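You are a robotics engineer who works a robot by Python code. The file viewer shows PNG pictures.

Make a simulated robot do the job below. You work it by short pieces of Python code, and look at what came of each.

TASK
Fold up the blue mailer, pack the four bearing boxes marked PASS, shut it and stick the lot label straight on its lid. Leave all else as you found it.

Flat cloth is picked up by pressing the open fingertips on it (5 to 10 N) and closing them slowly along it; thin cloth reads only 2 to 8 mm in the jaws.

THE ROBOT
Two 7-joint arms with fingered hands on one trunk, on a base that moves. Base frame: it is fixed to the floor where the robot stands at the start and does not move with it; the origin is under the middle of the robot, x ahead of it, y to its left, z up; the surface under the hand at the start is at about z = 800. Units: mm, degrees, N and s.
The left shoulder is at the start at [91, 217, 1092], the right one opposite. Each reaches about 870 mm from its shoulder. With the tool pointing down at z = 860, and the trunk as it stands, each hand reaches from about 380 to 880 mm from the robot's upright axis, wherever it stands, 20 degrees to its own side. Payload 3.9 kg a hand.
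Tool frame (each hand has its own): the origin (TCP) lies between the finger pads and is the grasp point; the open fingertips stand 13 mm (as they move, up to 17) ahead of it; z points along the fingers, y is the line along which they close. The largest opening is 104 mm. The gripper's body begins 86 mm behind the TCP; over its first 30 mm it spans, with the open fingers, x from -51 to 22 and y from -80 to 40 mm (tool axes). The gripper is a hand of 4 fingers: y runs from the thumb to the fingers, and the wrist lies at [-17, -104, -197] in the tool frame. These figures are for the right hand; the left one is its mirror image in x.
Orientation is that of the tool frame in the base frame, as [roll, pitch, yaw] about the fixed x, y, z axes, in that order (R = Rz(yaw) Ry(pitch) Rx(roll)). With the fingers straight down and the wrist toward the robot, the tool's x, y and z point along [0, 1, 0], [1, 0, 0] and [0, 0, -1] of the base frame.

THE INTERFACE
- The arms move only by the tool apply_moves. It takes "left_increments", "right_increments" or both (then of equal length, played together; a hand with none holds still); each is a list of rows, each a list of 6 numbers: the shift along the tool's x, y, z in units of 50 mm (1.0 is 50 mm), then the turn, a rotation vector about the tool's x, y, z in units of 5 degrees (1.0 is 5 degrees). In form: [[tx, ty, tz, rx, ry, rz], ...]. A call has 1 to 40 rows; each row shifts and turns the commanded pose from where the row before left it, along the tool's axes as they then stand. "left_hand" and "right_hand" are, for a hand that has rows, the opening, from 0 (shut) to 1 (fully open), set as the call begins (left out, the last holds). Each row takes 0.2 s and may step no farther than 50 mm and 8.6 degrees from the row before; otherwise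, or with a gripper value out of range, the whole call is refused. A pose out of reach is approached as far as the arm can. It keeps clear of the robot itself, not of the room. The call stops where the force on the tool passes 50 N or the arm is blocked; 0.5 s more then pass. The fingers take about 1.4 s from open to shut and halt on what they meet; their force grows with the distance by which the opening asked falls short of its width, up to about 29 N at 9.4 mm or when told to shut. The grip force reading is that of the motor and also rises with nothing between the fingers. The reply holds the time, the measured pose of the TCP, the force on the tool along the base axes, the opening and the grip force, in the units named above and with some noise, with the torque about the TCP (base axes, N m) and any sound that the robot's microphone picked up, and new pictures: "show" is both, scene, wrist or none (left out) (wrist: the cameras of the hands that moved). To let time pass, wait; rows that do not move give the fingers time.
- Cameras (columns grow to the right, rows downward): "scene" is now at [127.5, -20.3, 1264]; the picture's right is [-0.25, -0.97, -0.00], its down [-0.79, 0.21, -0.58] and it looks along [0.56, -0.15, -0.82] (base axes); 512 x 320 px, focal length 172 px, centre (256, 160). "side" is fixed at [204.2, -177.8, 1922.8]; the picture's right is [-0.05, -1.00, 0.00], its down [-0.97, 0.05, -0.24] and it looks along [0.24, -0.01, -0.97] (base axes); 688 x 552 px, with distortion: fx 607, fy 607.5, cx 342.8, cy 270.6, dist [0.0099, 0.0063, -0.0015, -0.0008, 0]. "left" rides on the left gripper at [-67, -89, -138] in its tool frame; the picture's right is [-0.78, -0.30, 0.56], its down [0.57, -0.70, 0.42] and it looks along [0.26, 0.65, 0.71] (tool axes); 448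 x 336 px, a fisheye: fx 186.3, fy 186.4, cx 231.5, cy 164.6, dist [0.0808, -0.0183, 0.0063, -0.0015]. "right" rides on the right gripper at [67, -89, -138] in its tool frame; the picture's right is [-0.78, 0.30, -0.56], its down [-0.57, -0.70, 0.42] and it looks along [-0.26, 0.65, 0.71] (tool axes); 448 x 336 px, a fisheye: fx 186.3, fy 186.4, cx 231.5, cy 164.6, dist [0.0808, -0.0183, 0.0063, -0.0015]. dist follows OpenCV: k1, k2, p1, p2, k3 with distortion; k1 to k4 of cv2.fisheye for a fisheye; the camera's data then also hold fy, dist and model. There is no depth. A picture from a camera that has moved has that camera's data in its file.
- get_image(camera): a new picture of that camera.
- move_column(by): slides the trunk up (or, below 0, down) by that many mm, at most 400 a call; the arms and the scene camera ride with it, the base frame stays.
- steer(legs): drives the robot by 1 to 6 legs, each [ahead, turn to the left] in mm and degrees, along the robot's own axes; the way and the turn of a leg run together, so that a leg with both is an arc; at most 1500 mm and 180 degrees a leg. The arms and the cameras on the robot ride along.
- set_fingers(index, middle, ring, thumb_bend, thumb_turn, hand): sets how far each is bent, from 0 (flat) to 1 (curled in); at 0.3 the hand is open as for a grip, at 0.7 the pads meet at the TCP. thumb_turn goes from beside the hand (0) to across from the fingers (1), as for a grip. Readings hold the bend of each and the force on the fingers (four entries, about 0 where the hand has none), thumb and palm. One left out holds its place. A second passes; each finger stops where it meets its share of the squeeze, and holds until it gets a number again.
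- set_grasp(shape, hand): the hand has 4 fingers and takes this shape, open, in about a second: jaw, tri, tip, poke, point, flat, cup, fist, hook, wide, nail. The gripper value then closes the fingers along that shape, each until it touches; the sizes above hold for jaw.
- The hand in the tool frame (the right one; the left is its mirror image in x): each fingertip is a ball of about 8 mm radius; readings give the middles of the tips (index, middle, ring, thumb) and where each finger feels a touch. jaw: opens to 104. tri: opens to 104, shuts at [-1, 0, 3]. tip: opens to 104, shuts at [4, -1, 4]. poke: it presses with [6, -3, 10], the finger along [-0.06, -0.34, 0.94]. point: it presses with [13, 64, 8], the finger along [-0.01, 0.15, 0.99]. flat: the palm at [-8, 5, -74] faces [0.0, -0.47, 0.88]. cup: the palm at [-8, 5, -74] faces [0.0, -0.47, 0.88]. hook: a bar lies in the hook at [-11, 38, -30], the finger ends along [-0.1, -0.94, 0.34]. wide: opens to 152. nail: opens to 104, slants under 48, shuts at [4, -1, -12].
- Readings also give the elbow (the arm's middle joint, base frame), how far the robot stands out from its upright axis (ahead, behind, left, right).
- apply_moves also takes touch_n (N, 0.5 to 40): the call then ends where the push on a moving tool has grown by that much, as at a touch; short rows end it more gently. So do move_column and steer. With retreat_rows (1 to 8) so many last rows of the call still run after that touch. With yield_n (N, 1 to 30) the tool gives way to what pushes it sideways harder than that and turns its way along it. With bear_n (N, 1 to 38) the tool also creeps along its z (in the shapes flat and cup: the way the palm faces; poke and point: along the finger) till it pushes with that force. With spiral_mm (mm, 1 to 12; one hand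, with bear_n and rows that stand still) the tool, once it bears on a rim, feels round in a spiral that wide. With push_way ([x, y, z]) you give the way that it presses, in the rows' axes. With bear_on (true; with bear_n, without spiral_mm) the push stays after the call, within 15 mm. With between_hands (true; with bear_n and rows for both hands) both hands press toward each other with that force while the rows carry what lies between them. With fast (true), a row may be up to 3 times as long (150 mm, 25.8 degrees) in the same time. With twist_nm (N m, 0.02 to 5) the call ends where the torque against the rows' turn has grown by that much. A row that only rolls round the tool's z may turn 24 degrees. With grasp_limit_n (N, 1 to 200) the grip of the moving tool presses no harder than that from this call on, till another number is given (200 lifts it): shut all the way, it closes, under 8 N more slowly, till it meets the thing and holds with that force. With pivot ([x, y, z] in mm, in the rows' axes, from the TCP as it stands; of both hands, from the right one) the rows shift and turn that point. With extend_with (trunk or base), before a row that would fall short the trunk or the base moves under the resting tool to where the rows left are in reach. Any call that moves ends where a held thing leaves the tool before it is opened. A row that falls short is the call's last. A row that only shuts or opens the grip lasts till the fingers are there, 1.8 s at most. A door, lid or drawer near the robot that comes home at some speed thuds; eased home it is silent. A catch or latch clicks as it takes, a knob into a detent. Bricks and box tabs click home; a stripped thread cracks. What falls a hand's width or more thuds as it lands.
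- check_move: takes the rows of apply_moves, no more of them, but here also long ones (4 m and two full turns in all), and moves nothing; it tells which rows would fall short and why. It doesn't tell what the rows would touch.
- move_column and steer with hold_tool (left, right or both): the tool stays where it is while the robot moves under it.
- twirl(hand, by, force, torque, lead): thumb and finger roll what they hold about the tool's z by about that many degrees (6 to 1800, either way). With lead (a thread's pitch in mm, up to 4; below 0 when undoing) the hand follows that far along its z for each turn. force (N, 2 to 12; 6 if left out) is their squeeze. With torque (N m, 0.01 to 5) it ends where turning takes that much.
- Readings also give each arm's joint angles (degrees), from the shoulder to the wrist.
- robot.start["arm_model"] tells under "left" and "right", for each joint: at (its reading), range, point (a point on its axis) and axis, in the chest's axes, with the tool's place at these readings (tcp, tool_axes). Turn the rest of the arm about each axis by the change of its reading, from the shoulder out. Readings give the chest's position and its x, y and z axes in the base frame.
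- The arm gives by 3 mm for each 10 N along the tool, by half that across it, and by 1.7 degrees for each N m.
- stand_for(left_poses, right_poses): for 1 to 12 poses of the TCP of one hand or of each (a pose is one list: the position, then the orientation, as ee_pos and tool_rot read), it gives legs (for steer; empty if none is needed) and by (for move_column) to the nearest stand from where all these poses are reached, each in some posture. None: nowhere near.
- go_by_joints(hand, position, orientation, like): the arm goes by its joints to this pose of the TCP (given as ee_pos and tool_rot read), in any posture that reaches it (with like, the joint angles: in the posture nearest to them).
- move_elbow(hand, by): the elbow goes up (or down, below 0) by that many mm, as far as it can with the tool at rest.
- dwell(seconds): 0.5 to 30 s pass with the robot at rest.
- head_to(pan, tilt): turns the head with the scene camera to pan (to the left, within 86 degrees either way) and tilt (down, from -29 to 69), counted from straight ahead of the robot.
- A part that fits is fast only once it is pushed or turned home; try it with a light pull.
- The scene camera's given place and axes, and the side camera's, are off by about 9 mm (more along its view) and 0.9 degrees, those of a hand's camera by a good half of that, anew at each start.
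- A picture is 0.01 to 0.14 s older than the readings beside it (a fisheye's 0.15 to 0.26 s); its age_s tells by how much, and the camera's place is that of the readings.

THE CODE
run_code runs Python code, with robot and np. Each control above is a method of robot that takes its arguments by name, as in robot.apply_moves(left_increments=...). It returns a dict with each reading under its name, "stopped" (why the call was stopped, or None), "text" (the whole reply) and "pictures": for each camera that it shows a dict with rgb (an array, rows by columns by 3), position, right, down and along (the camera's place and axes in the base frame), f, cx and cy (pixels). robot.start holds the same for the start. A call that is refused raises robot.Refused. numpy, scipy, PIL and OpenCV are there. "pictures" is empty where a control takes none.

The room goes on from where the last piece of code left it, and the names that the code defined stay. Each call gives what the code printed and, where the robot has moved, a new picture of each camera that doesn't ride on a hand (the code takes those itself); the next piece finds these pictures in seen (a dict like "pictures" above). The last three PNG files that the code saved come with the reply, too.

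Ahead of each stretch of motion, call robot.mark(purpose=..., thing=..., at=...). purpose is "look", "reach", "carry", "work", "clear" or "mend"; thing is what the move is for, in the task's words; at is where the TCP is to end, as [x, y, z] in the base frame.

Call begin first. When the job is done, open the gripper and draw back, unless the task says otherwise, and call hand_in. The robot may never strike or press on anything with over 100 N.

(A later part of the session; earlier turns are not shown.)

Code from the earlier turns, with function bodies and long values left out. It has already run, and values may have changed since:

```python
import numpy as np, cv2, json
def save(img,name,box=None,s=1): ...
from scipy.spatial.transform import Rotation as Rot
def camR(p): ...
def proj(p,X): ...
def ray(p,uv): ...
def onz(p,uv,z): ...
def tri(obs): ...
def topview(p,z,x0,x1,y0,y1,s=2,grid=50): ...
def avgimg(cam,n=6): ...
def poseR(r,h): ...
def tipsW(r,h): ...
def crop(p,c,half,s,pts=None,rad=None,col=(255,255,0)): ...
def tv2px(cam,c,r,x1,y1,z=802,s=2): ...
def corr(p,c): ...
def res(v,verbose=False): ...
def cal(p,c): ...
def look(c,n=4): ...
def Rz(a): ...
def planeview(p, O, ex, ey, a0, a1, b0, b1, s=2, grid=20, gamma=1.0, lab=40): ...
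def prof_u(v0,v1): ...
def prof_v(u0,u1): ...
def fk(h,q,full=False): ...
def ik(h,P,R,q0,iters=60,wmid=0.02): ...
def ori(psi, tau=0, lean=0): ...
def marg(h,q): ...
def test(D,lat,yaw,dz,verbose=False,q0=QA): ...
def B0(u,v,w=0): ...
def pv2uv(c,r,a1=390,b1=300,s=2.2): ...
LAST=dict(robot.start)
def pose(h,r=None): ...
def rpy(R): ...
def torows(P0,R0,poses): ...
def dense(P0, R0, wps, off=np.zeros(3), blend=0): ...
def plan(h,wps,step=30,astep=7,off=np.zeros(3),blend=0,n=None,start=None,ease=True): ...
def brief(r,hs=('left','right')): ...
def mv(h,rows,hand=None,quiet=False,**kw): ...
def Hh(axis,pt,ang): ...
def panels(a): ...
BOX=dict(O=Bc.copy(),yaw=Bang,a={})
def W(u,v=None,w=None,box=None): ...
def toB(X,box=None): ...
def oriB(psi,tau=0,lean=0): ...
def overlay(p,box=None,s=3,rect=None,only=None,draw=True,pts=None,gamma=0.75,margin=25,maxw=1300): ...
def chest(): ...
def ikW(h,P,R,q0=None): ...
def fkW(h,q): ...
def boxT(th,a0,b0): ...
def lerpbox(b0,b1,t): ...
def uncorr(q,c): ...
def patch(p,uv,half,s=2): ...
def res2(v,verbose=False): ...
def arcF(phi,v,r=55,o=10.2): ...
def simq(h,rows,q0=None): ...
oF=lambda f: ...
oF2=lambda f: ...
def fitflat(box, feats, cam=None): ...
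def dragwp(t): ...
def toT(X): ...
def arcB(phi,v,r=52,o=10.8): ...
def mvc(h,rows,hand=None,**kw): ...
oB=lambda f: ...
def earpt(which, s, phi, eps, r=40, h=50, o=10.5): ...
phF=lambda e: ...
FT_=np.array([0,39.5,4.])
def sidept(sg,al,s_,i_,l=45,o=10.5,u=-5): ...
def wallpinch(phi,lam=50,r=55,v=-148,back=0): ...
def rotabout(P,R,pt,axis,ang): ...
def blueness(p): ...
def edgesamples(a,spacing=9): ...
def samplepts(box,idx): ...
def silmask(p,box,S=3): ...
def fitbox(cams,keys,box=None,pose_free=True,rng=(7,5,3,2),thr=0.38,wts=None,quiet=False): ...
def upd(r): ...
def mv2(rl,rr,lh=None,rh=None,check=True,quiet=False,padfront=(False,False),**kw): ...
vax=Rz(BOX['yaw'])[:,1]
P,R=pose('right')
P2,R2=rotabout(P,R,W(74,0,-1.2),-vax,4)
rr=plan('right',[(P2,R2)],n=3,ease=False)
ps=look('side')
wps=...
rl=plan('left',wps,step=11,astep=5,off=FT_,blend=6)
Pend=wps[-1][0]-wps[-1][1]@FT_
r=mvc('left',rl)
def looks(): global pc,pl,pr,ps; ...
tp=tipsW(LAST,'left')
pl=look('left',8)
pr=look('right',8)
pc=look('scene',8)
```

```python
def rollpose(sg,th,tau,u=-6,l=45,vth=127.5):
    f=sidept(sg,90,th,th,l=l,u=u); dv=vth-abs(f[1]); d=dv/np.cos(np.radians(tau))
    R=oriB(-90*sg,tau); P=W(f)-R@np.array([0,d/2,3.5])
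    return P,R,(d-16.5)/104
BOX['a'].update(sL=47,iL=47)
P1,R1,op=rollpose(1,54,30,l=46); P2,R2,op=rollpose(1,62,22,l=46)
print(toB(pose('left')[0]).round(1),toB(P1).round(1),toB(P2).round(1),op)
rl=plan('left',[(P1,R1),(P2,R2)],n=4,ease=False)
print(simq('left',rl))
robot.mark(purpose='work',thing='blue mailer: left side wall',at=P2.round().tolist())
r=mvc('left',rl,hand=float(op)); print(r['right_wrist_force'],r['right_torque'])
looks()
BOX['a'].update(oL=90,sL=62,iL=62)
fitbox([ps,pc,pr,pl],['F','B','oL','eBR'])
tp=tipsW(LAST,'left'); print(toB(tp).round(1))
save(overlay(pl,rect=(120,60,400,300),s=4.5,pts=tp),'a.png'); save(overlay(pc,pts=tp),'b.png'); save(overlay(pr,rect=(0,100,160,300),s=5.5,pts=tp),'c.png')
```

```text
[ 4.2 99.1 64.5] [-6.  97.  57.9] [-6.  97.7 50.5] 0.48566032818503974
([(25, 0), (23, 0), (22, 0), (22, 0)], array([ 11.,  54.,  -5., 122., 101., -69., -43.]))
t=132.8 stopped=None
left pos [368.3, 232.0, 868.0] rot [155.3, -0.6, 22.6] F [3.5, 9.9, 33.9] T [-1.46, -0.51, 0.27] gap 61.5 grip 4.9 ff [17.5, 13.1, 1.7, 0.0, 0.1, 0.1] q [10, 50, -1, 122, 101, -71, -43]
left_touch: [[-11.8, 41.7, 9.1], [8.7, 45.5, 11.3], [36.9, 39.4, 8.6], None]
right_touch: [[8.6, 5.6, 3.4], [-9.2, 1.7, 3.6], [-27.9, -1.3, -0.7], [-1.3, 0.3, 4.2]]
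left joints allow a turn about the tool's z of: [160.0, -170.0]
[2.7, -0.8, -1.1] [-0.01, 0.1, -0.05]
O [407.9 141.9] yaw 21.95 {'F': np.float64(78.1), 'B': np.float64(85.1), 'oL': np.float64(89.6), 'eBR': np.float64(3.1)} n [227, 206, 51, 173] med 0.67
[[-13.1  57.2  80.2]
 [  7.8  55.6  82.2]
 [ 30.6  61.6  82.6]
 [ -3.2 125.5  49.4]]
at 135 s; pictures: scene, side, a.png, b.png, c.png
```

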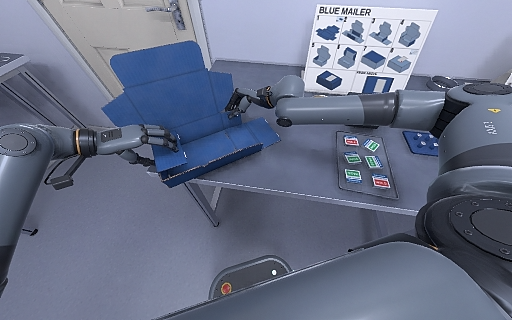

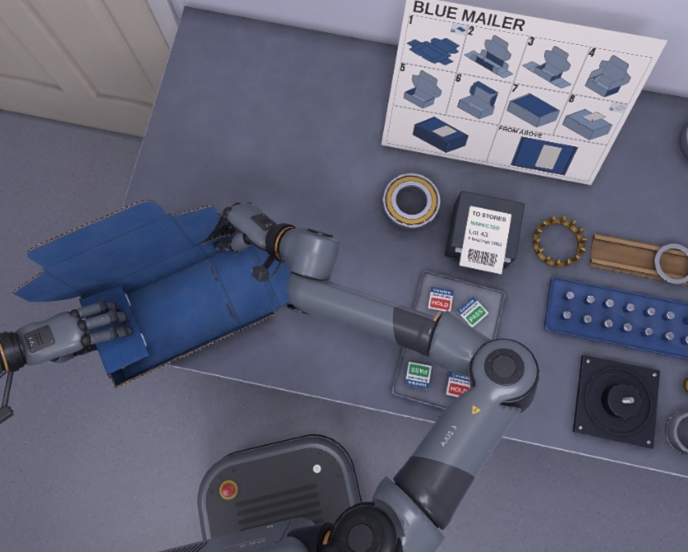

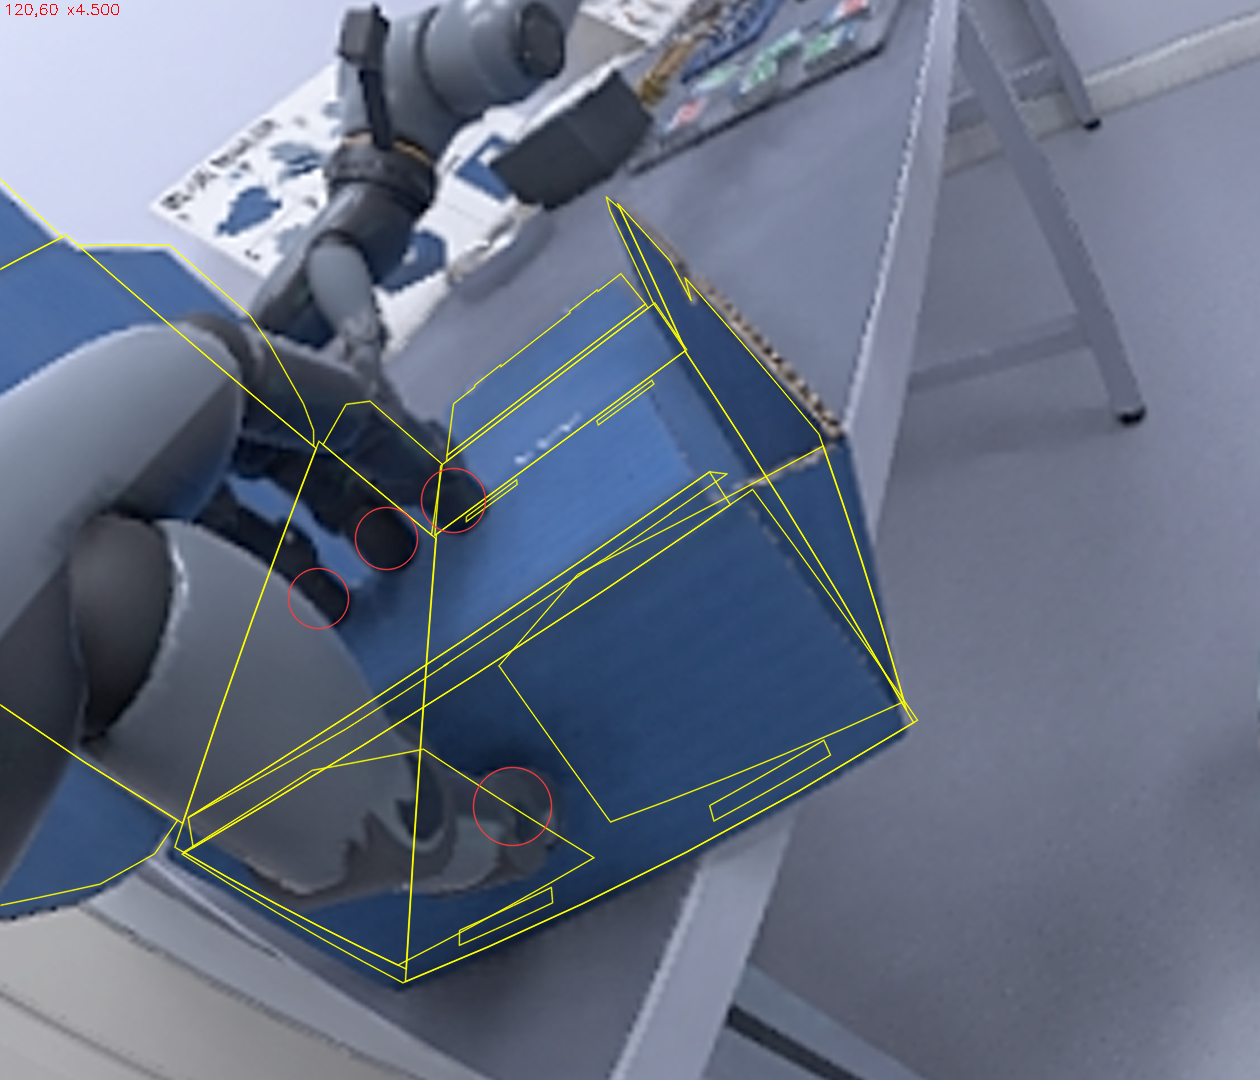

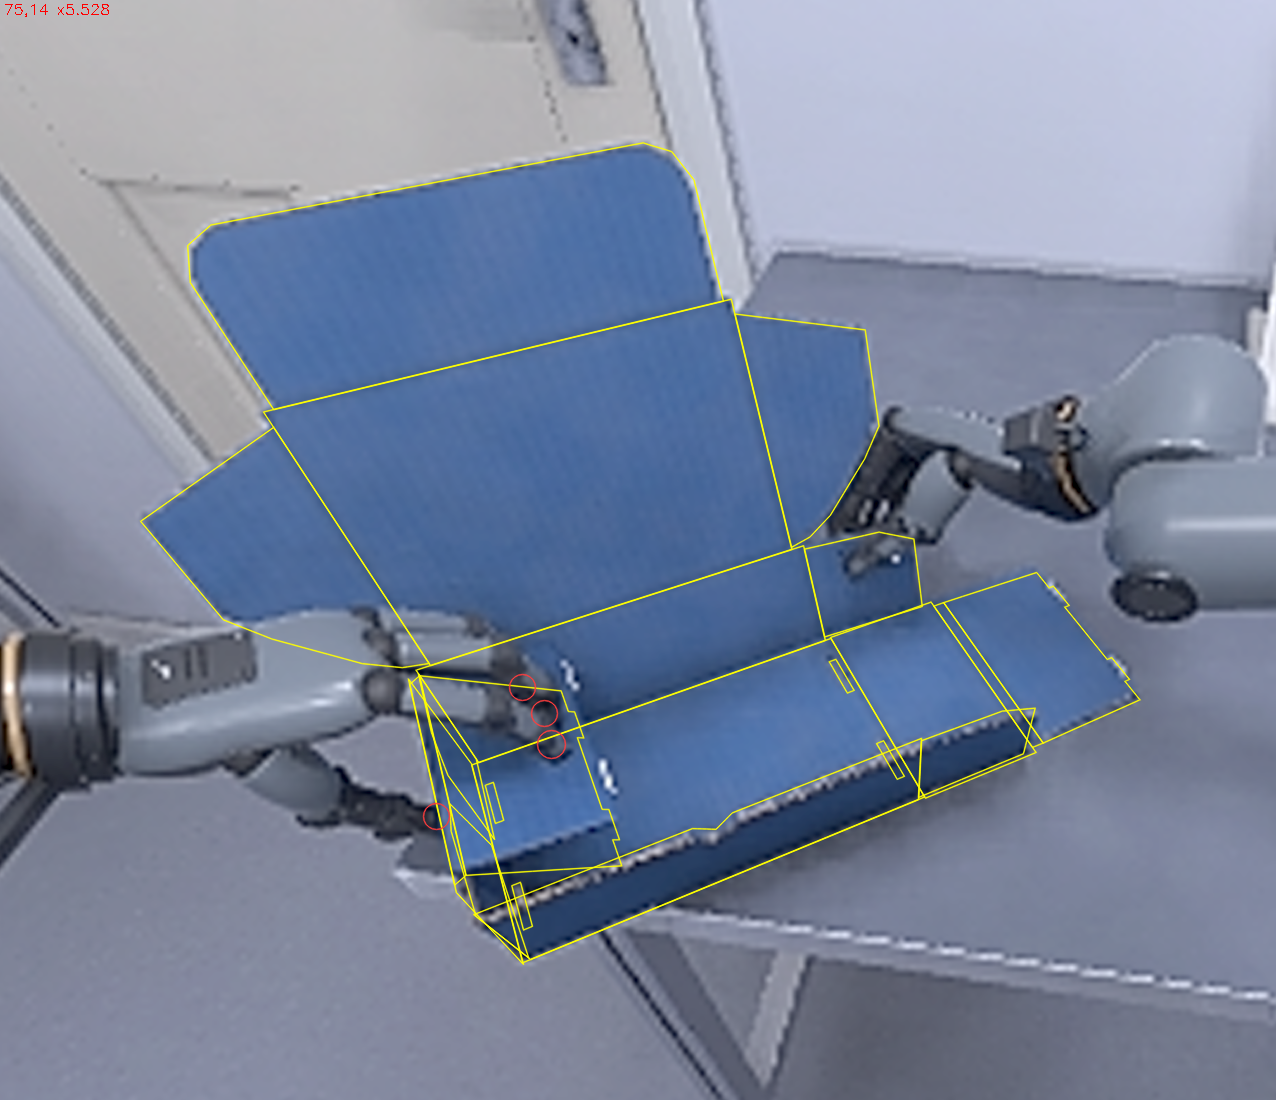

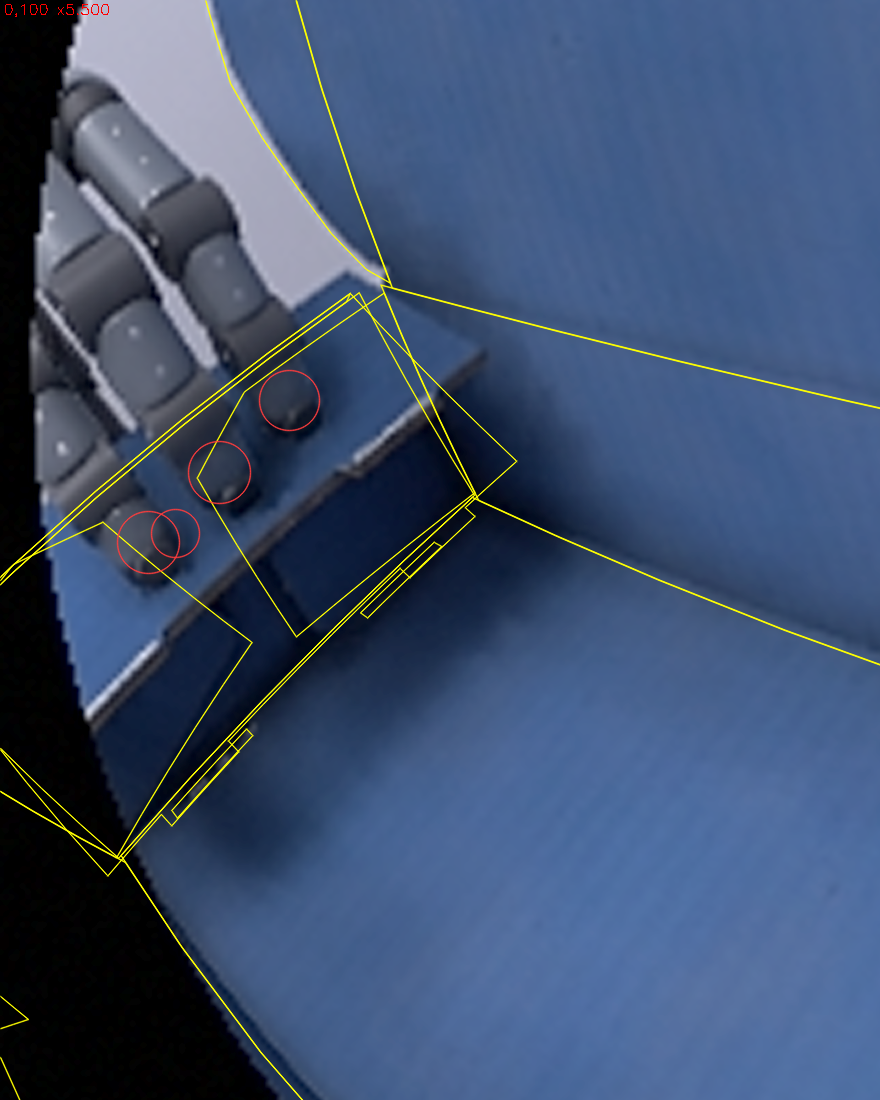

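```python
CMD={'left':(P2,R2)}
P3,R3,op=rollpose(1,48.4,28,l=53)
print(toB(P3).round(1),op)
rl=plan('left',[(P3,R3)],n=3,ease=False,start=CMD['left'])
robot.mark(purpose='mend',thing='blue mailer: ease off the jammed left inner wall',at=P3.round().tolist())
r=mv('left',rl,hand=float(op)); CMD['left']=(P3,R3)
print(toB(tipsW(LAST,'left')).round(1)); print(r['right_bend'],r['right_wrist_force'])
looks()
BOX['a'].update(oL=90,sL=47,iL=47)
fitbox([ps,pc,pr,pl],['F','B','oL','eBR'])
tp=tipsW(LAST,'left')
save(overlay(pl,rect=(120,60,400,300),s=4.5,pts=tp),'a.png'); save(overlay(pr,rect=(0,100,160,300),s=5.5,pts=tp),'c.png')
```

```text
[-6.  93.7 66.7] 0.614313226446372
t=135.9 stopped=None
left pos [369.3, 226.1, 869.9] rot [151.9, 0.2, 22.0] F [2.1, 0.8, 7.4] T [-0.23, -0.15, 0.07] gap 66.2 grip 0.2 ff [2.0, 5.1, 0.0, 0.0, 0.2, 0.1] q [9, 48, 0, 122, 103, -71, -45]
left_touch: [[-10.8, 36.2, 8.6], [12.0, 41.6, 12.3], None, None]
right_touch: [[7.9, 5.1, 4.4], [-10.2, 0.4, 3.1], [-28.9, -1.9, 1.0], [-1.2, 0.4, 2.8]]
left joints allow a turn about the tool's z of: [160.0, -180.0]
[[-14.5  56.   82.8]
 [  7.   55.2  82.6]
 [ 29.1  56.5  86.2]
 [ -4.9 127.4  46.1]]
[0.68, 0.7, 0.71, 0.7, 1.0] [-0.9, 0.7, -0.8]
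O [407.8 141.9] yaw 21.98 {'F': np.float64(78.0), 'B': np.float64(85.2), 'oL': np.float64(89.1), 'eBR': np.float64(1.9)} n [227, 208, 63, 172] med 0.63
at 136 s; pictures: scene, side, a.png, c.png
```

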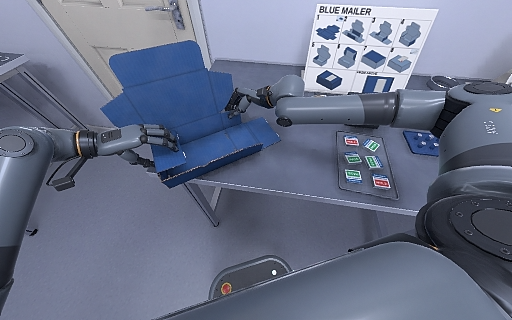

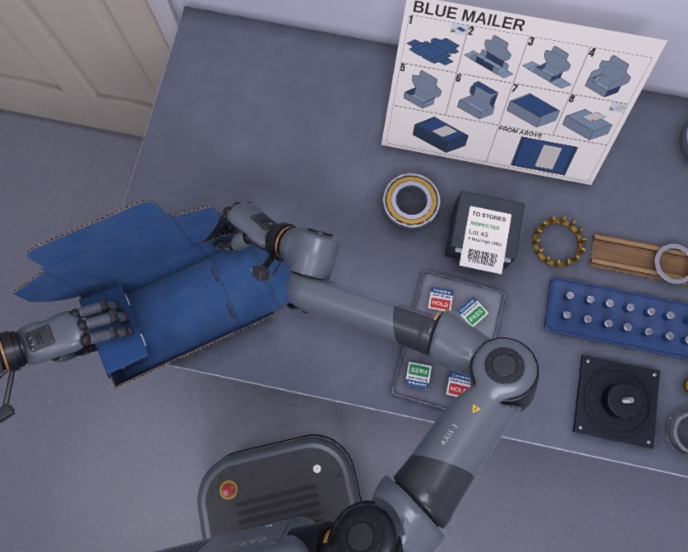

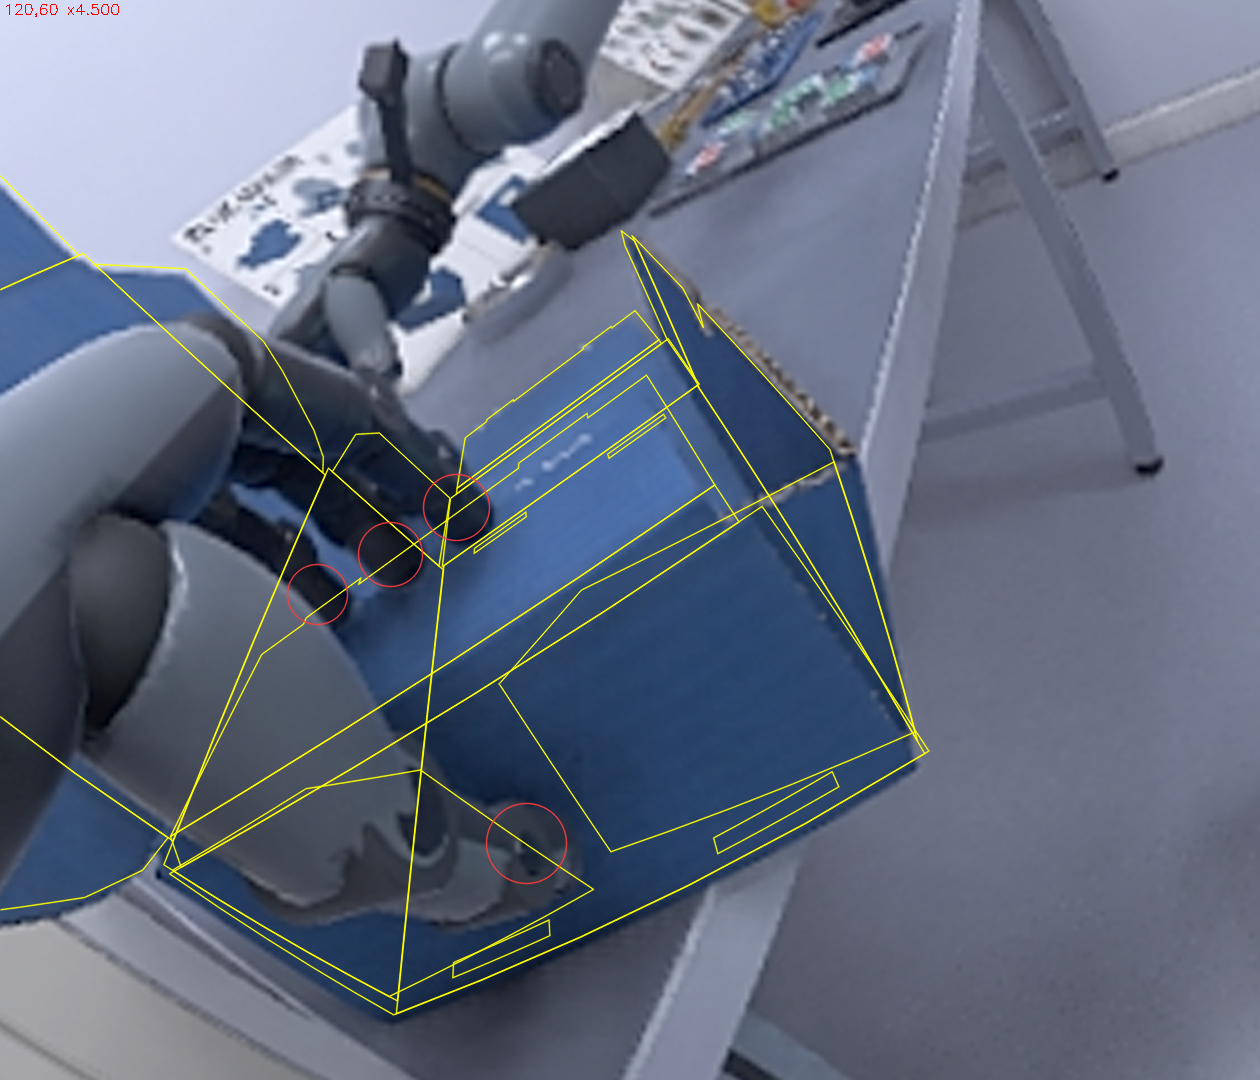

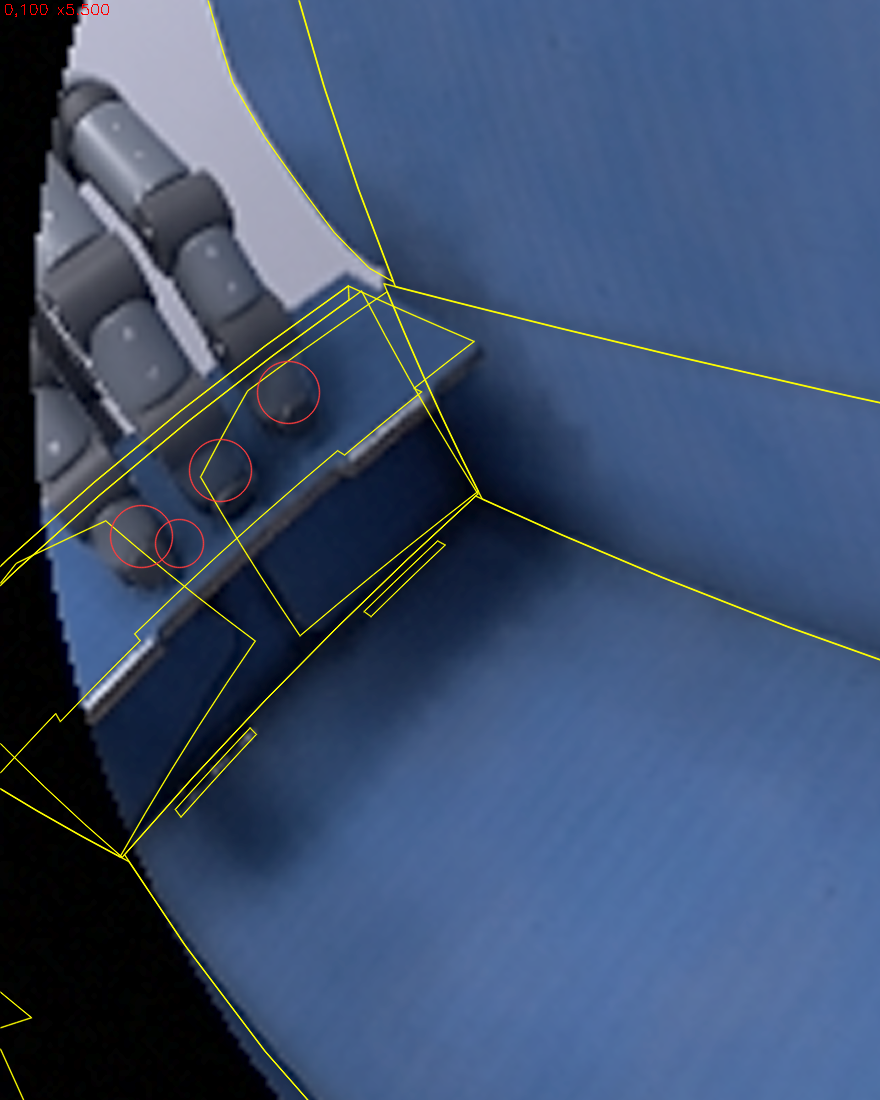

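```python
P,R=pose('right')
Pt=P-46*R[:,2]
rr=[[0.]*6]*2+plan('right',[(P-20*R[:,2]+3*R[:,1],R),(Pt,R)],step=16,n=4,ease=False)
robot.mark(purpose='mend',thing='blue mailer: regrip to hold both long walls upright',at=Pt.round().tolist())
r=mvc('right',rr,hand=0.17); print(r['left_wrist_force'],r['right_bend'])
looks()
fitbox([ps,pc,pr,pl],['F','B','oL','eBR'])
tp=tipsW(LAST,'right'); print(toB(tp).round(1))
save(overlay(ps,pts=tp),'a.png'); save(overlay(pc,pts=tp),'b.png'); save(overlay(pr,rect=(0,0,448,336),s=2.8,pts=tp),'c.png')
```

```text
t=139.3 stopped=None
right pos [543.0, 10.9, 891.7] rot [166.4, -41.0, 121.9] F [-0.1, -0.3, 0.0] T [0.0, -0.02, -0.02] gap 26.8 grip 0.0 ff [0.1, 0.1, 0.0, 0.1, 0.0, 0.0] q [74, 78, -86, 114, 82, -10, 57]
left_touch: [None, [10.7, 38.4, 13.0], None, None]
right joints allow a turn about the tool's z of: [180.0, 0.0]
[2.6, -1.4, 7.0] [0.6, 0.6, 0.6, 0.59, 1.0]
O [407.6 142.1] yaw 21.96 {'F': np.float64(78.0), 'B': np.float64(73.3), 'oL': np.float64(88.7), 'eBR': np.float64(-0.2)} n [243, 216, 101, 162] med 0.6
[[  95.9 -162.7   96.2]
 [  99.3 -177.1   82.7]
 [ 100.6 -194.8   72.8]
 [  55.5 -171.2   84. ]]
at 139 s; pictures: scene, side, a.png, b.png, c.png
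```

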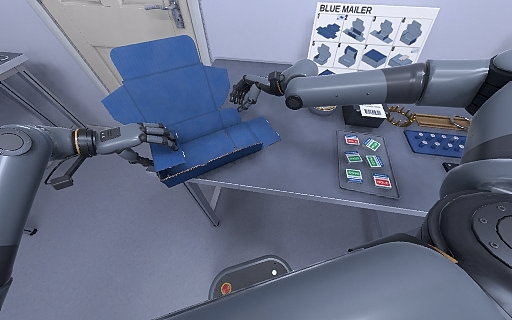

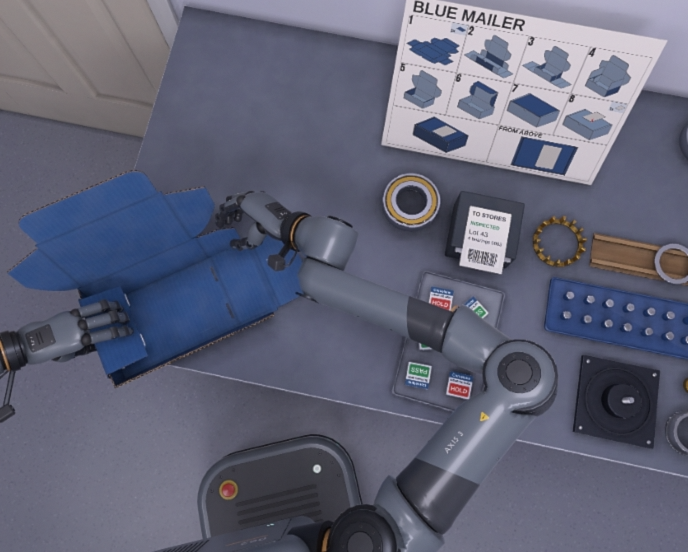

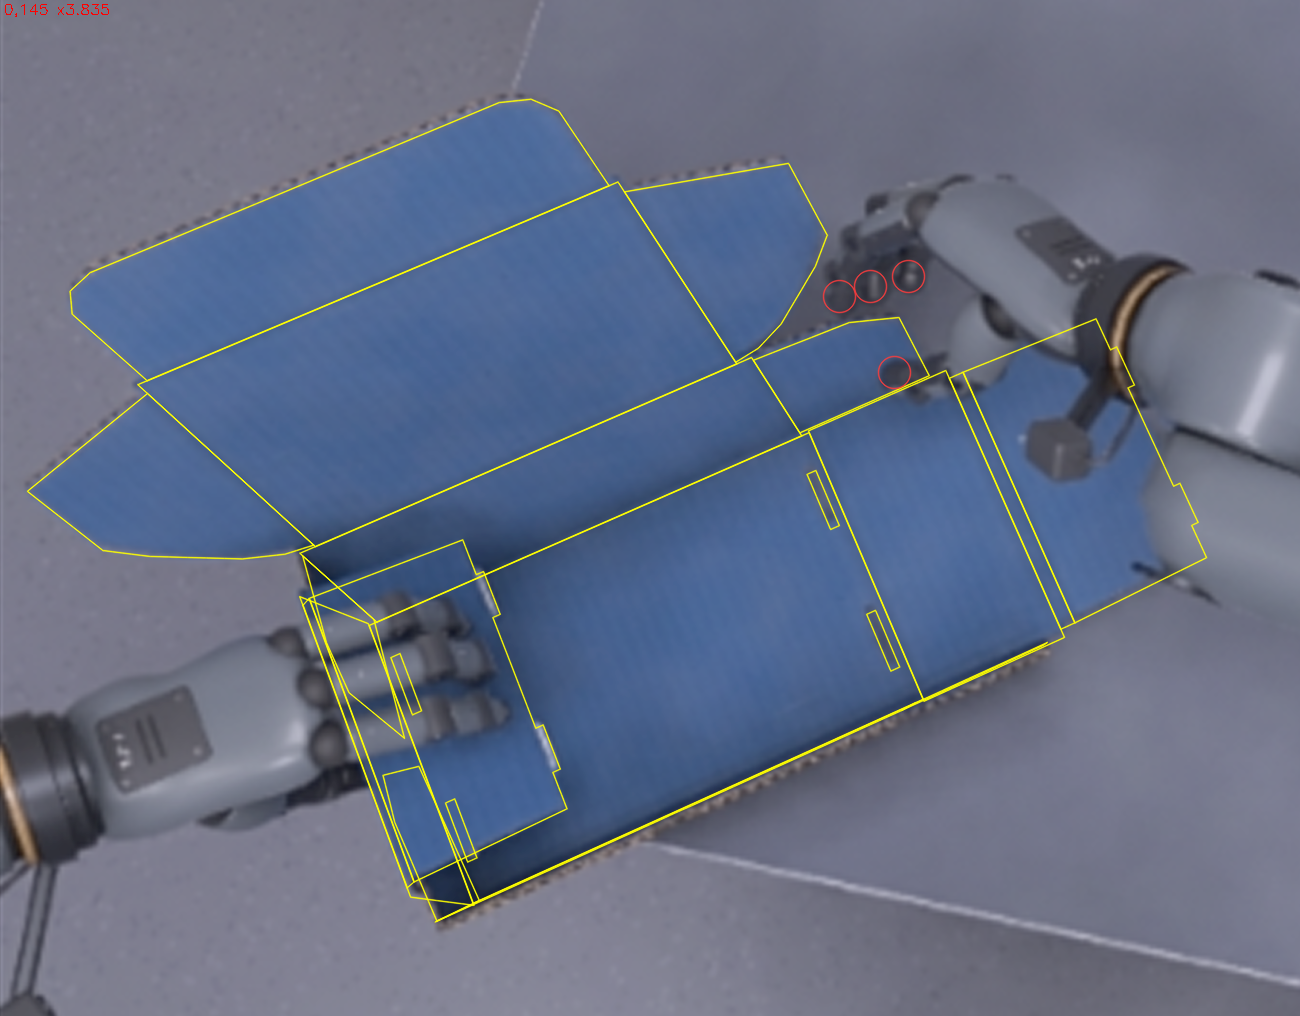

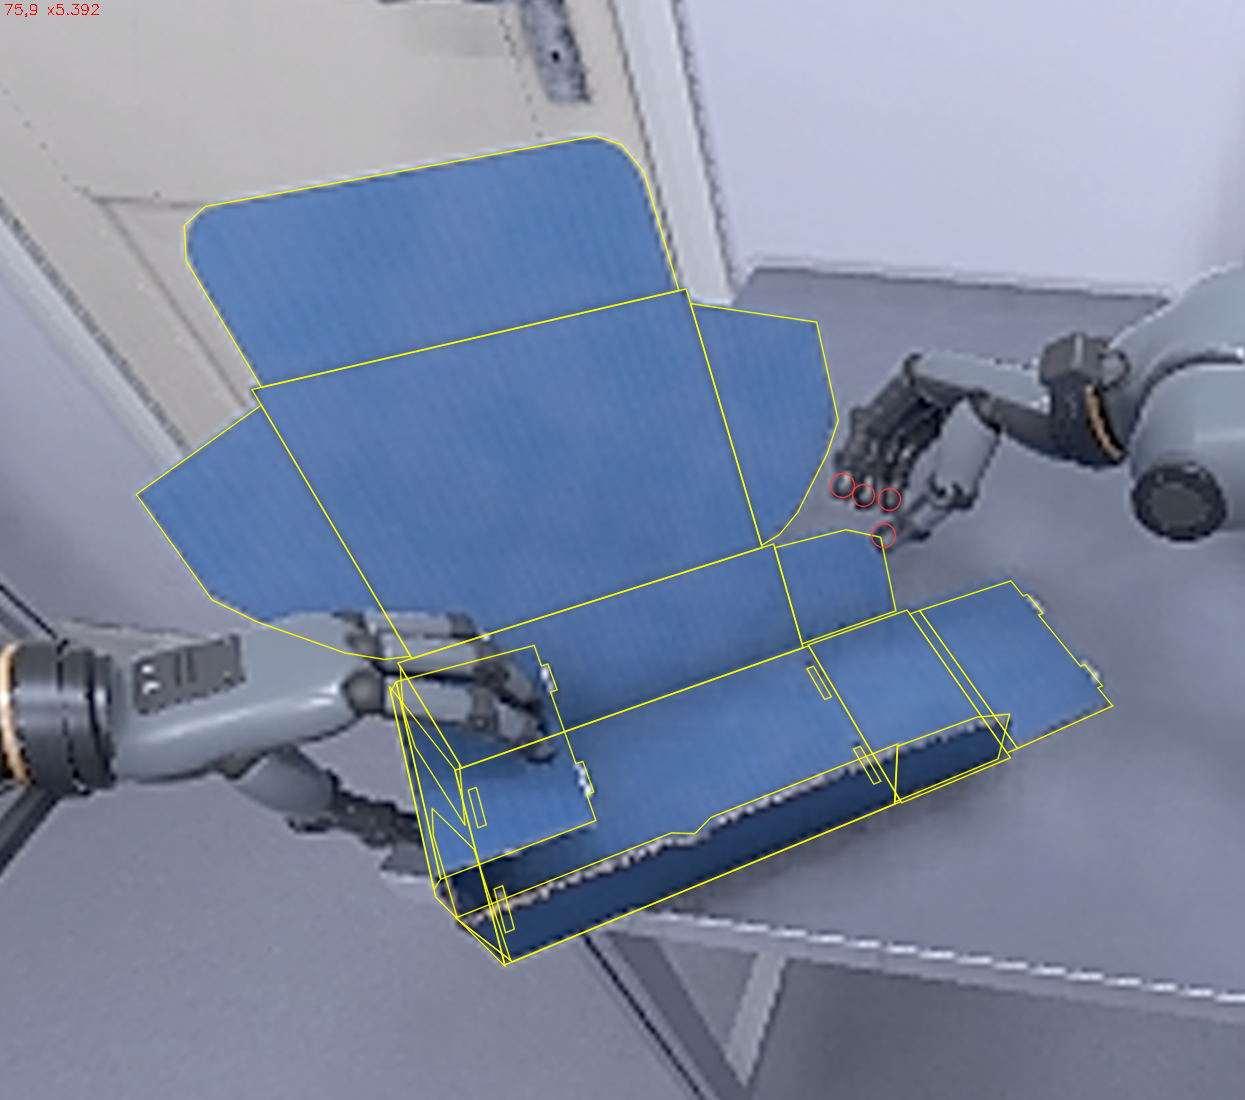

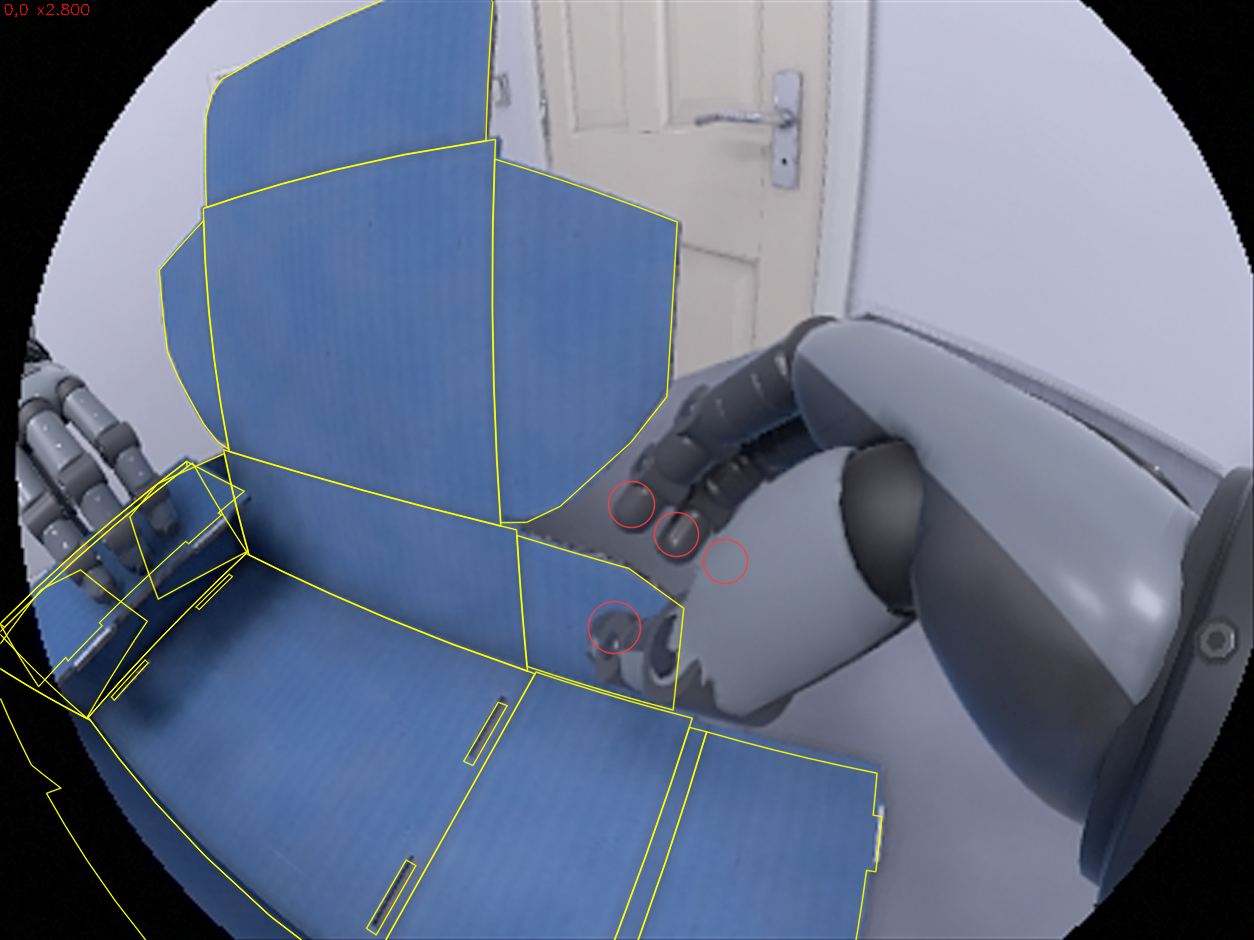

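```python
def spanR(psi=-12,lam=50,roll=0):
    l=np.radians(lam); y=np.array([1,0,0.]); z=np.array([0,np.cos(l),-np.sin(l)]); R=np.c_[np.cos(0)*np.cross(y,z),y,z]
    return Rz(BOX['yaw'])@Rz(psi)@Rot.from_rotvec([0,np.radians(roll),0]).as_matrix()@R
Rs=spanR(-8,50,8)
IDXR=np.array([14,97,-22.])
Xi=W(118,-160,88)
Pp=Xi-Rs@IDXR
print(toB(Pp).round(1),toB(Pp+Rs@[0,-100,-20]).round(1),toB(Pp+Rs@[-17,-104,-197]).round(1))
rr=plan('right',[(Pp,Rs)],step=18,astep=6)
print(len(rr),simq('right',rr),robot.check_move(right_increments=rr)['text'][:200])
robot.mark(purpose='mend',thing='blue mailer: regrip to hold both long walls upright',at=Pp.round().tolist())
r=upd(robot.set_fingers(index=0.0,middle=0.9,ring=0.9,thumb_bend=0.0,hand='right'))
print(r['right_bend'],r['right_fingertips'])
r=mvc('right',rr); print(r['right_bend'],r['right_fingertips'],r['left_wrist_force'])
looks()
fitbox([ps,pc,pr,pl],['F','B','oL','eBR'])
tp=tipsW(LAST,'right'); print(toB(tp).round(1))
save(overlay(ps,pts=tp),'a.png'); save(overlay(pc,pts=tp),'b.png'); save(overlay(pr,rect=(0,0,448,336),s=2.8,pts=tp),'c.png')
```

```text
[  19.8 -142.7   75.9] [ -77.9 -142.   105. ] [ -82.3 -269.4  229. ]
6 ([(29, 0), (27, 0), (24, 0), (22, 0), (21, 0), (20, 0)], array([ 40.,  68., -44., 124.,  67., -49.,  75.])) every row is in reach
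right fingertips at the last pose, as now bent (base frame): [[496.0, 31.0, 877.0], [498.0, 15.0, 865.0], [501.0, -2.0, 855.0], [456.0, 12.0, 879.0]]
[0.21, 0.83, 0.83, 0.07, 1.0] [[13.9, 74.3, -5.3], [-11.1, -14.8, -21.5], [-28.1, -16.8, -26.0], [-8.3, -73.4, -5.9]]
t=142.3 stopped=None
right pos [478.3, 18.0, 877.1] rot [-169.7, -39.5, 97.4] F [-0.1, -0.4, 0.7] T [0.01, 0.02, 0.03] gap 158.1 grip 0.1 ff [0.1, 0.1, 0.0, 0.0, 0.0, 0.0] q [72, 80, -81, 125, 70, -29, 85]
left_touch: [None, [10.4, 39.0, 12.1], None, None]
right joints allow a turn about the tool's z of: [150.0, -20.0]
[0.0, 0.9, 0.9, 0.05, 1.0] [[17.4, 96.4, -23.8], [-11.6, -13.4, -37.4], [-28.9, -15.6, -42.3], [-8.1, -74.9, -5.9]] [2.6, 0.1, 7.5]
O [407.5 142.3] yaw 21.96 {'F': np.float64(78.0), 'B': np.float64(73.3), 'oL': np.float64(88.7), 'eBR': np.float64(-1.2)} n [234, 213, 90, 164] med 0.6
[[ 117.5 -157.5   90.6]
 [   4.4 -172.9   97.7]
 [  -1.  -188.7   90.7]
 [ -55.7 -141.3   84.5]]
at 142 s; pictures: scene, side, a.png, b.png, c.png
```

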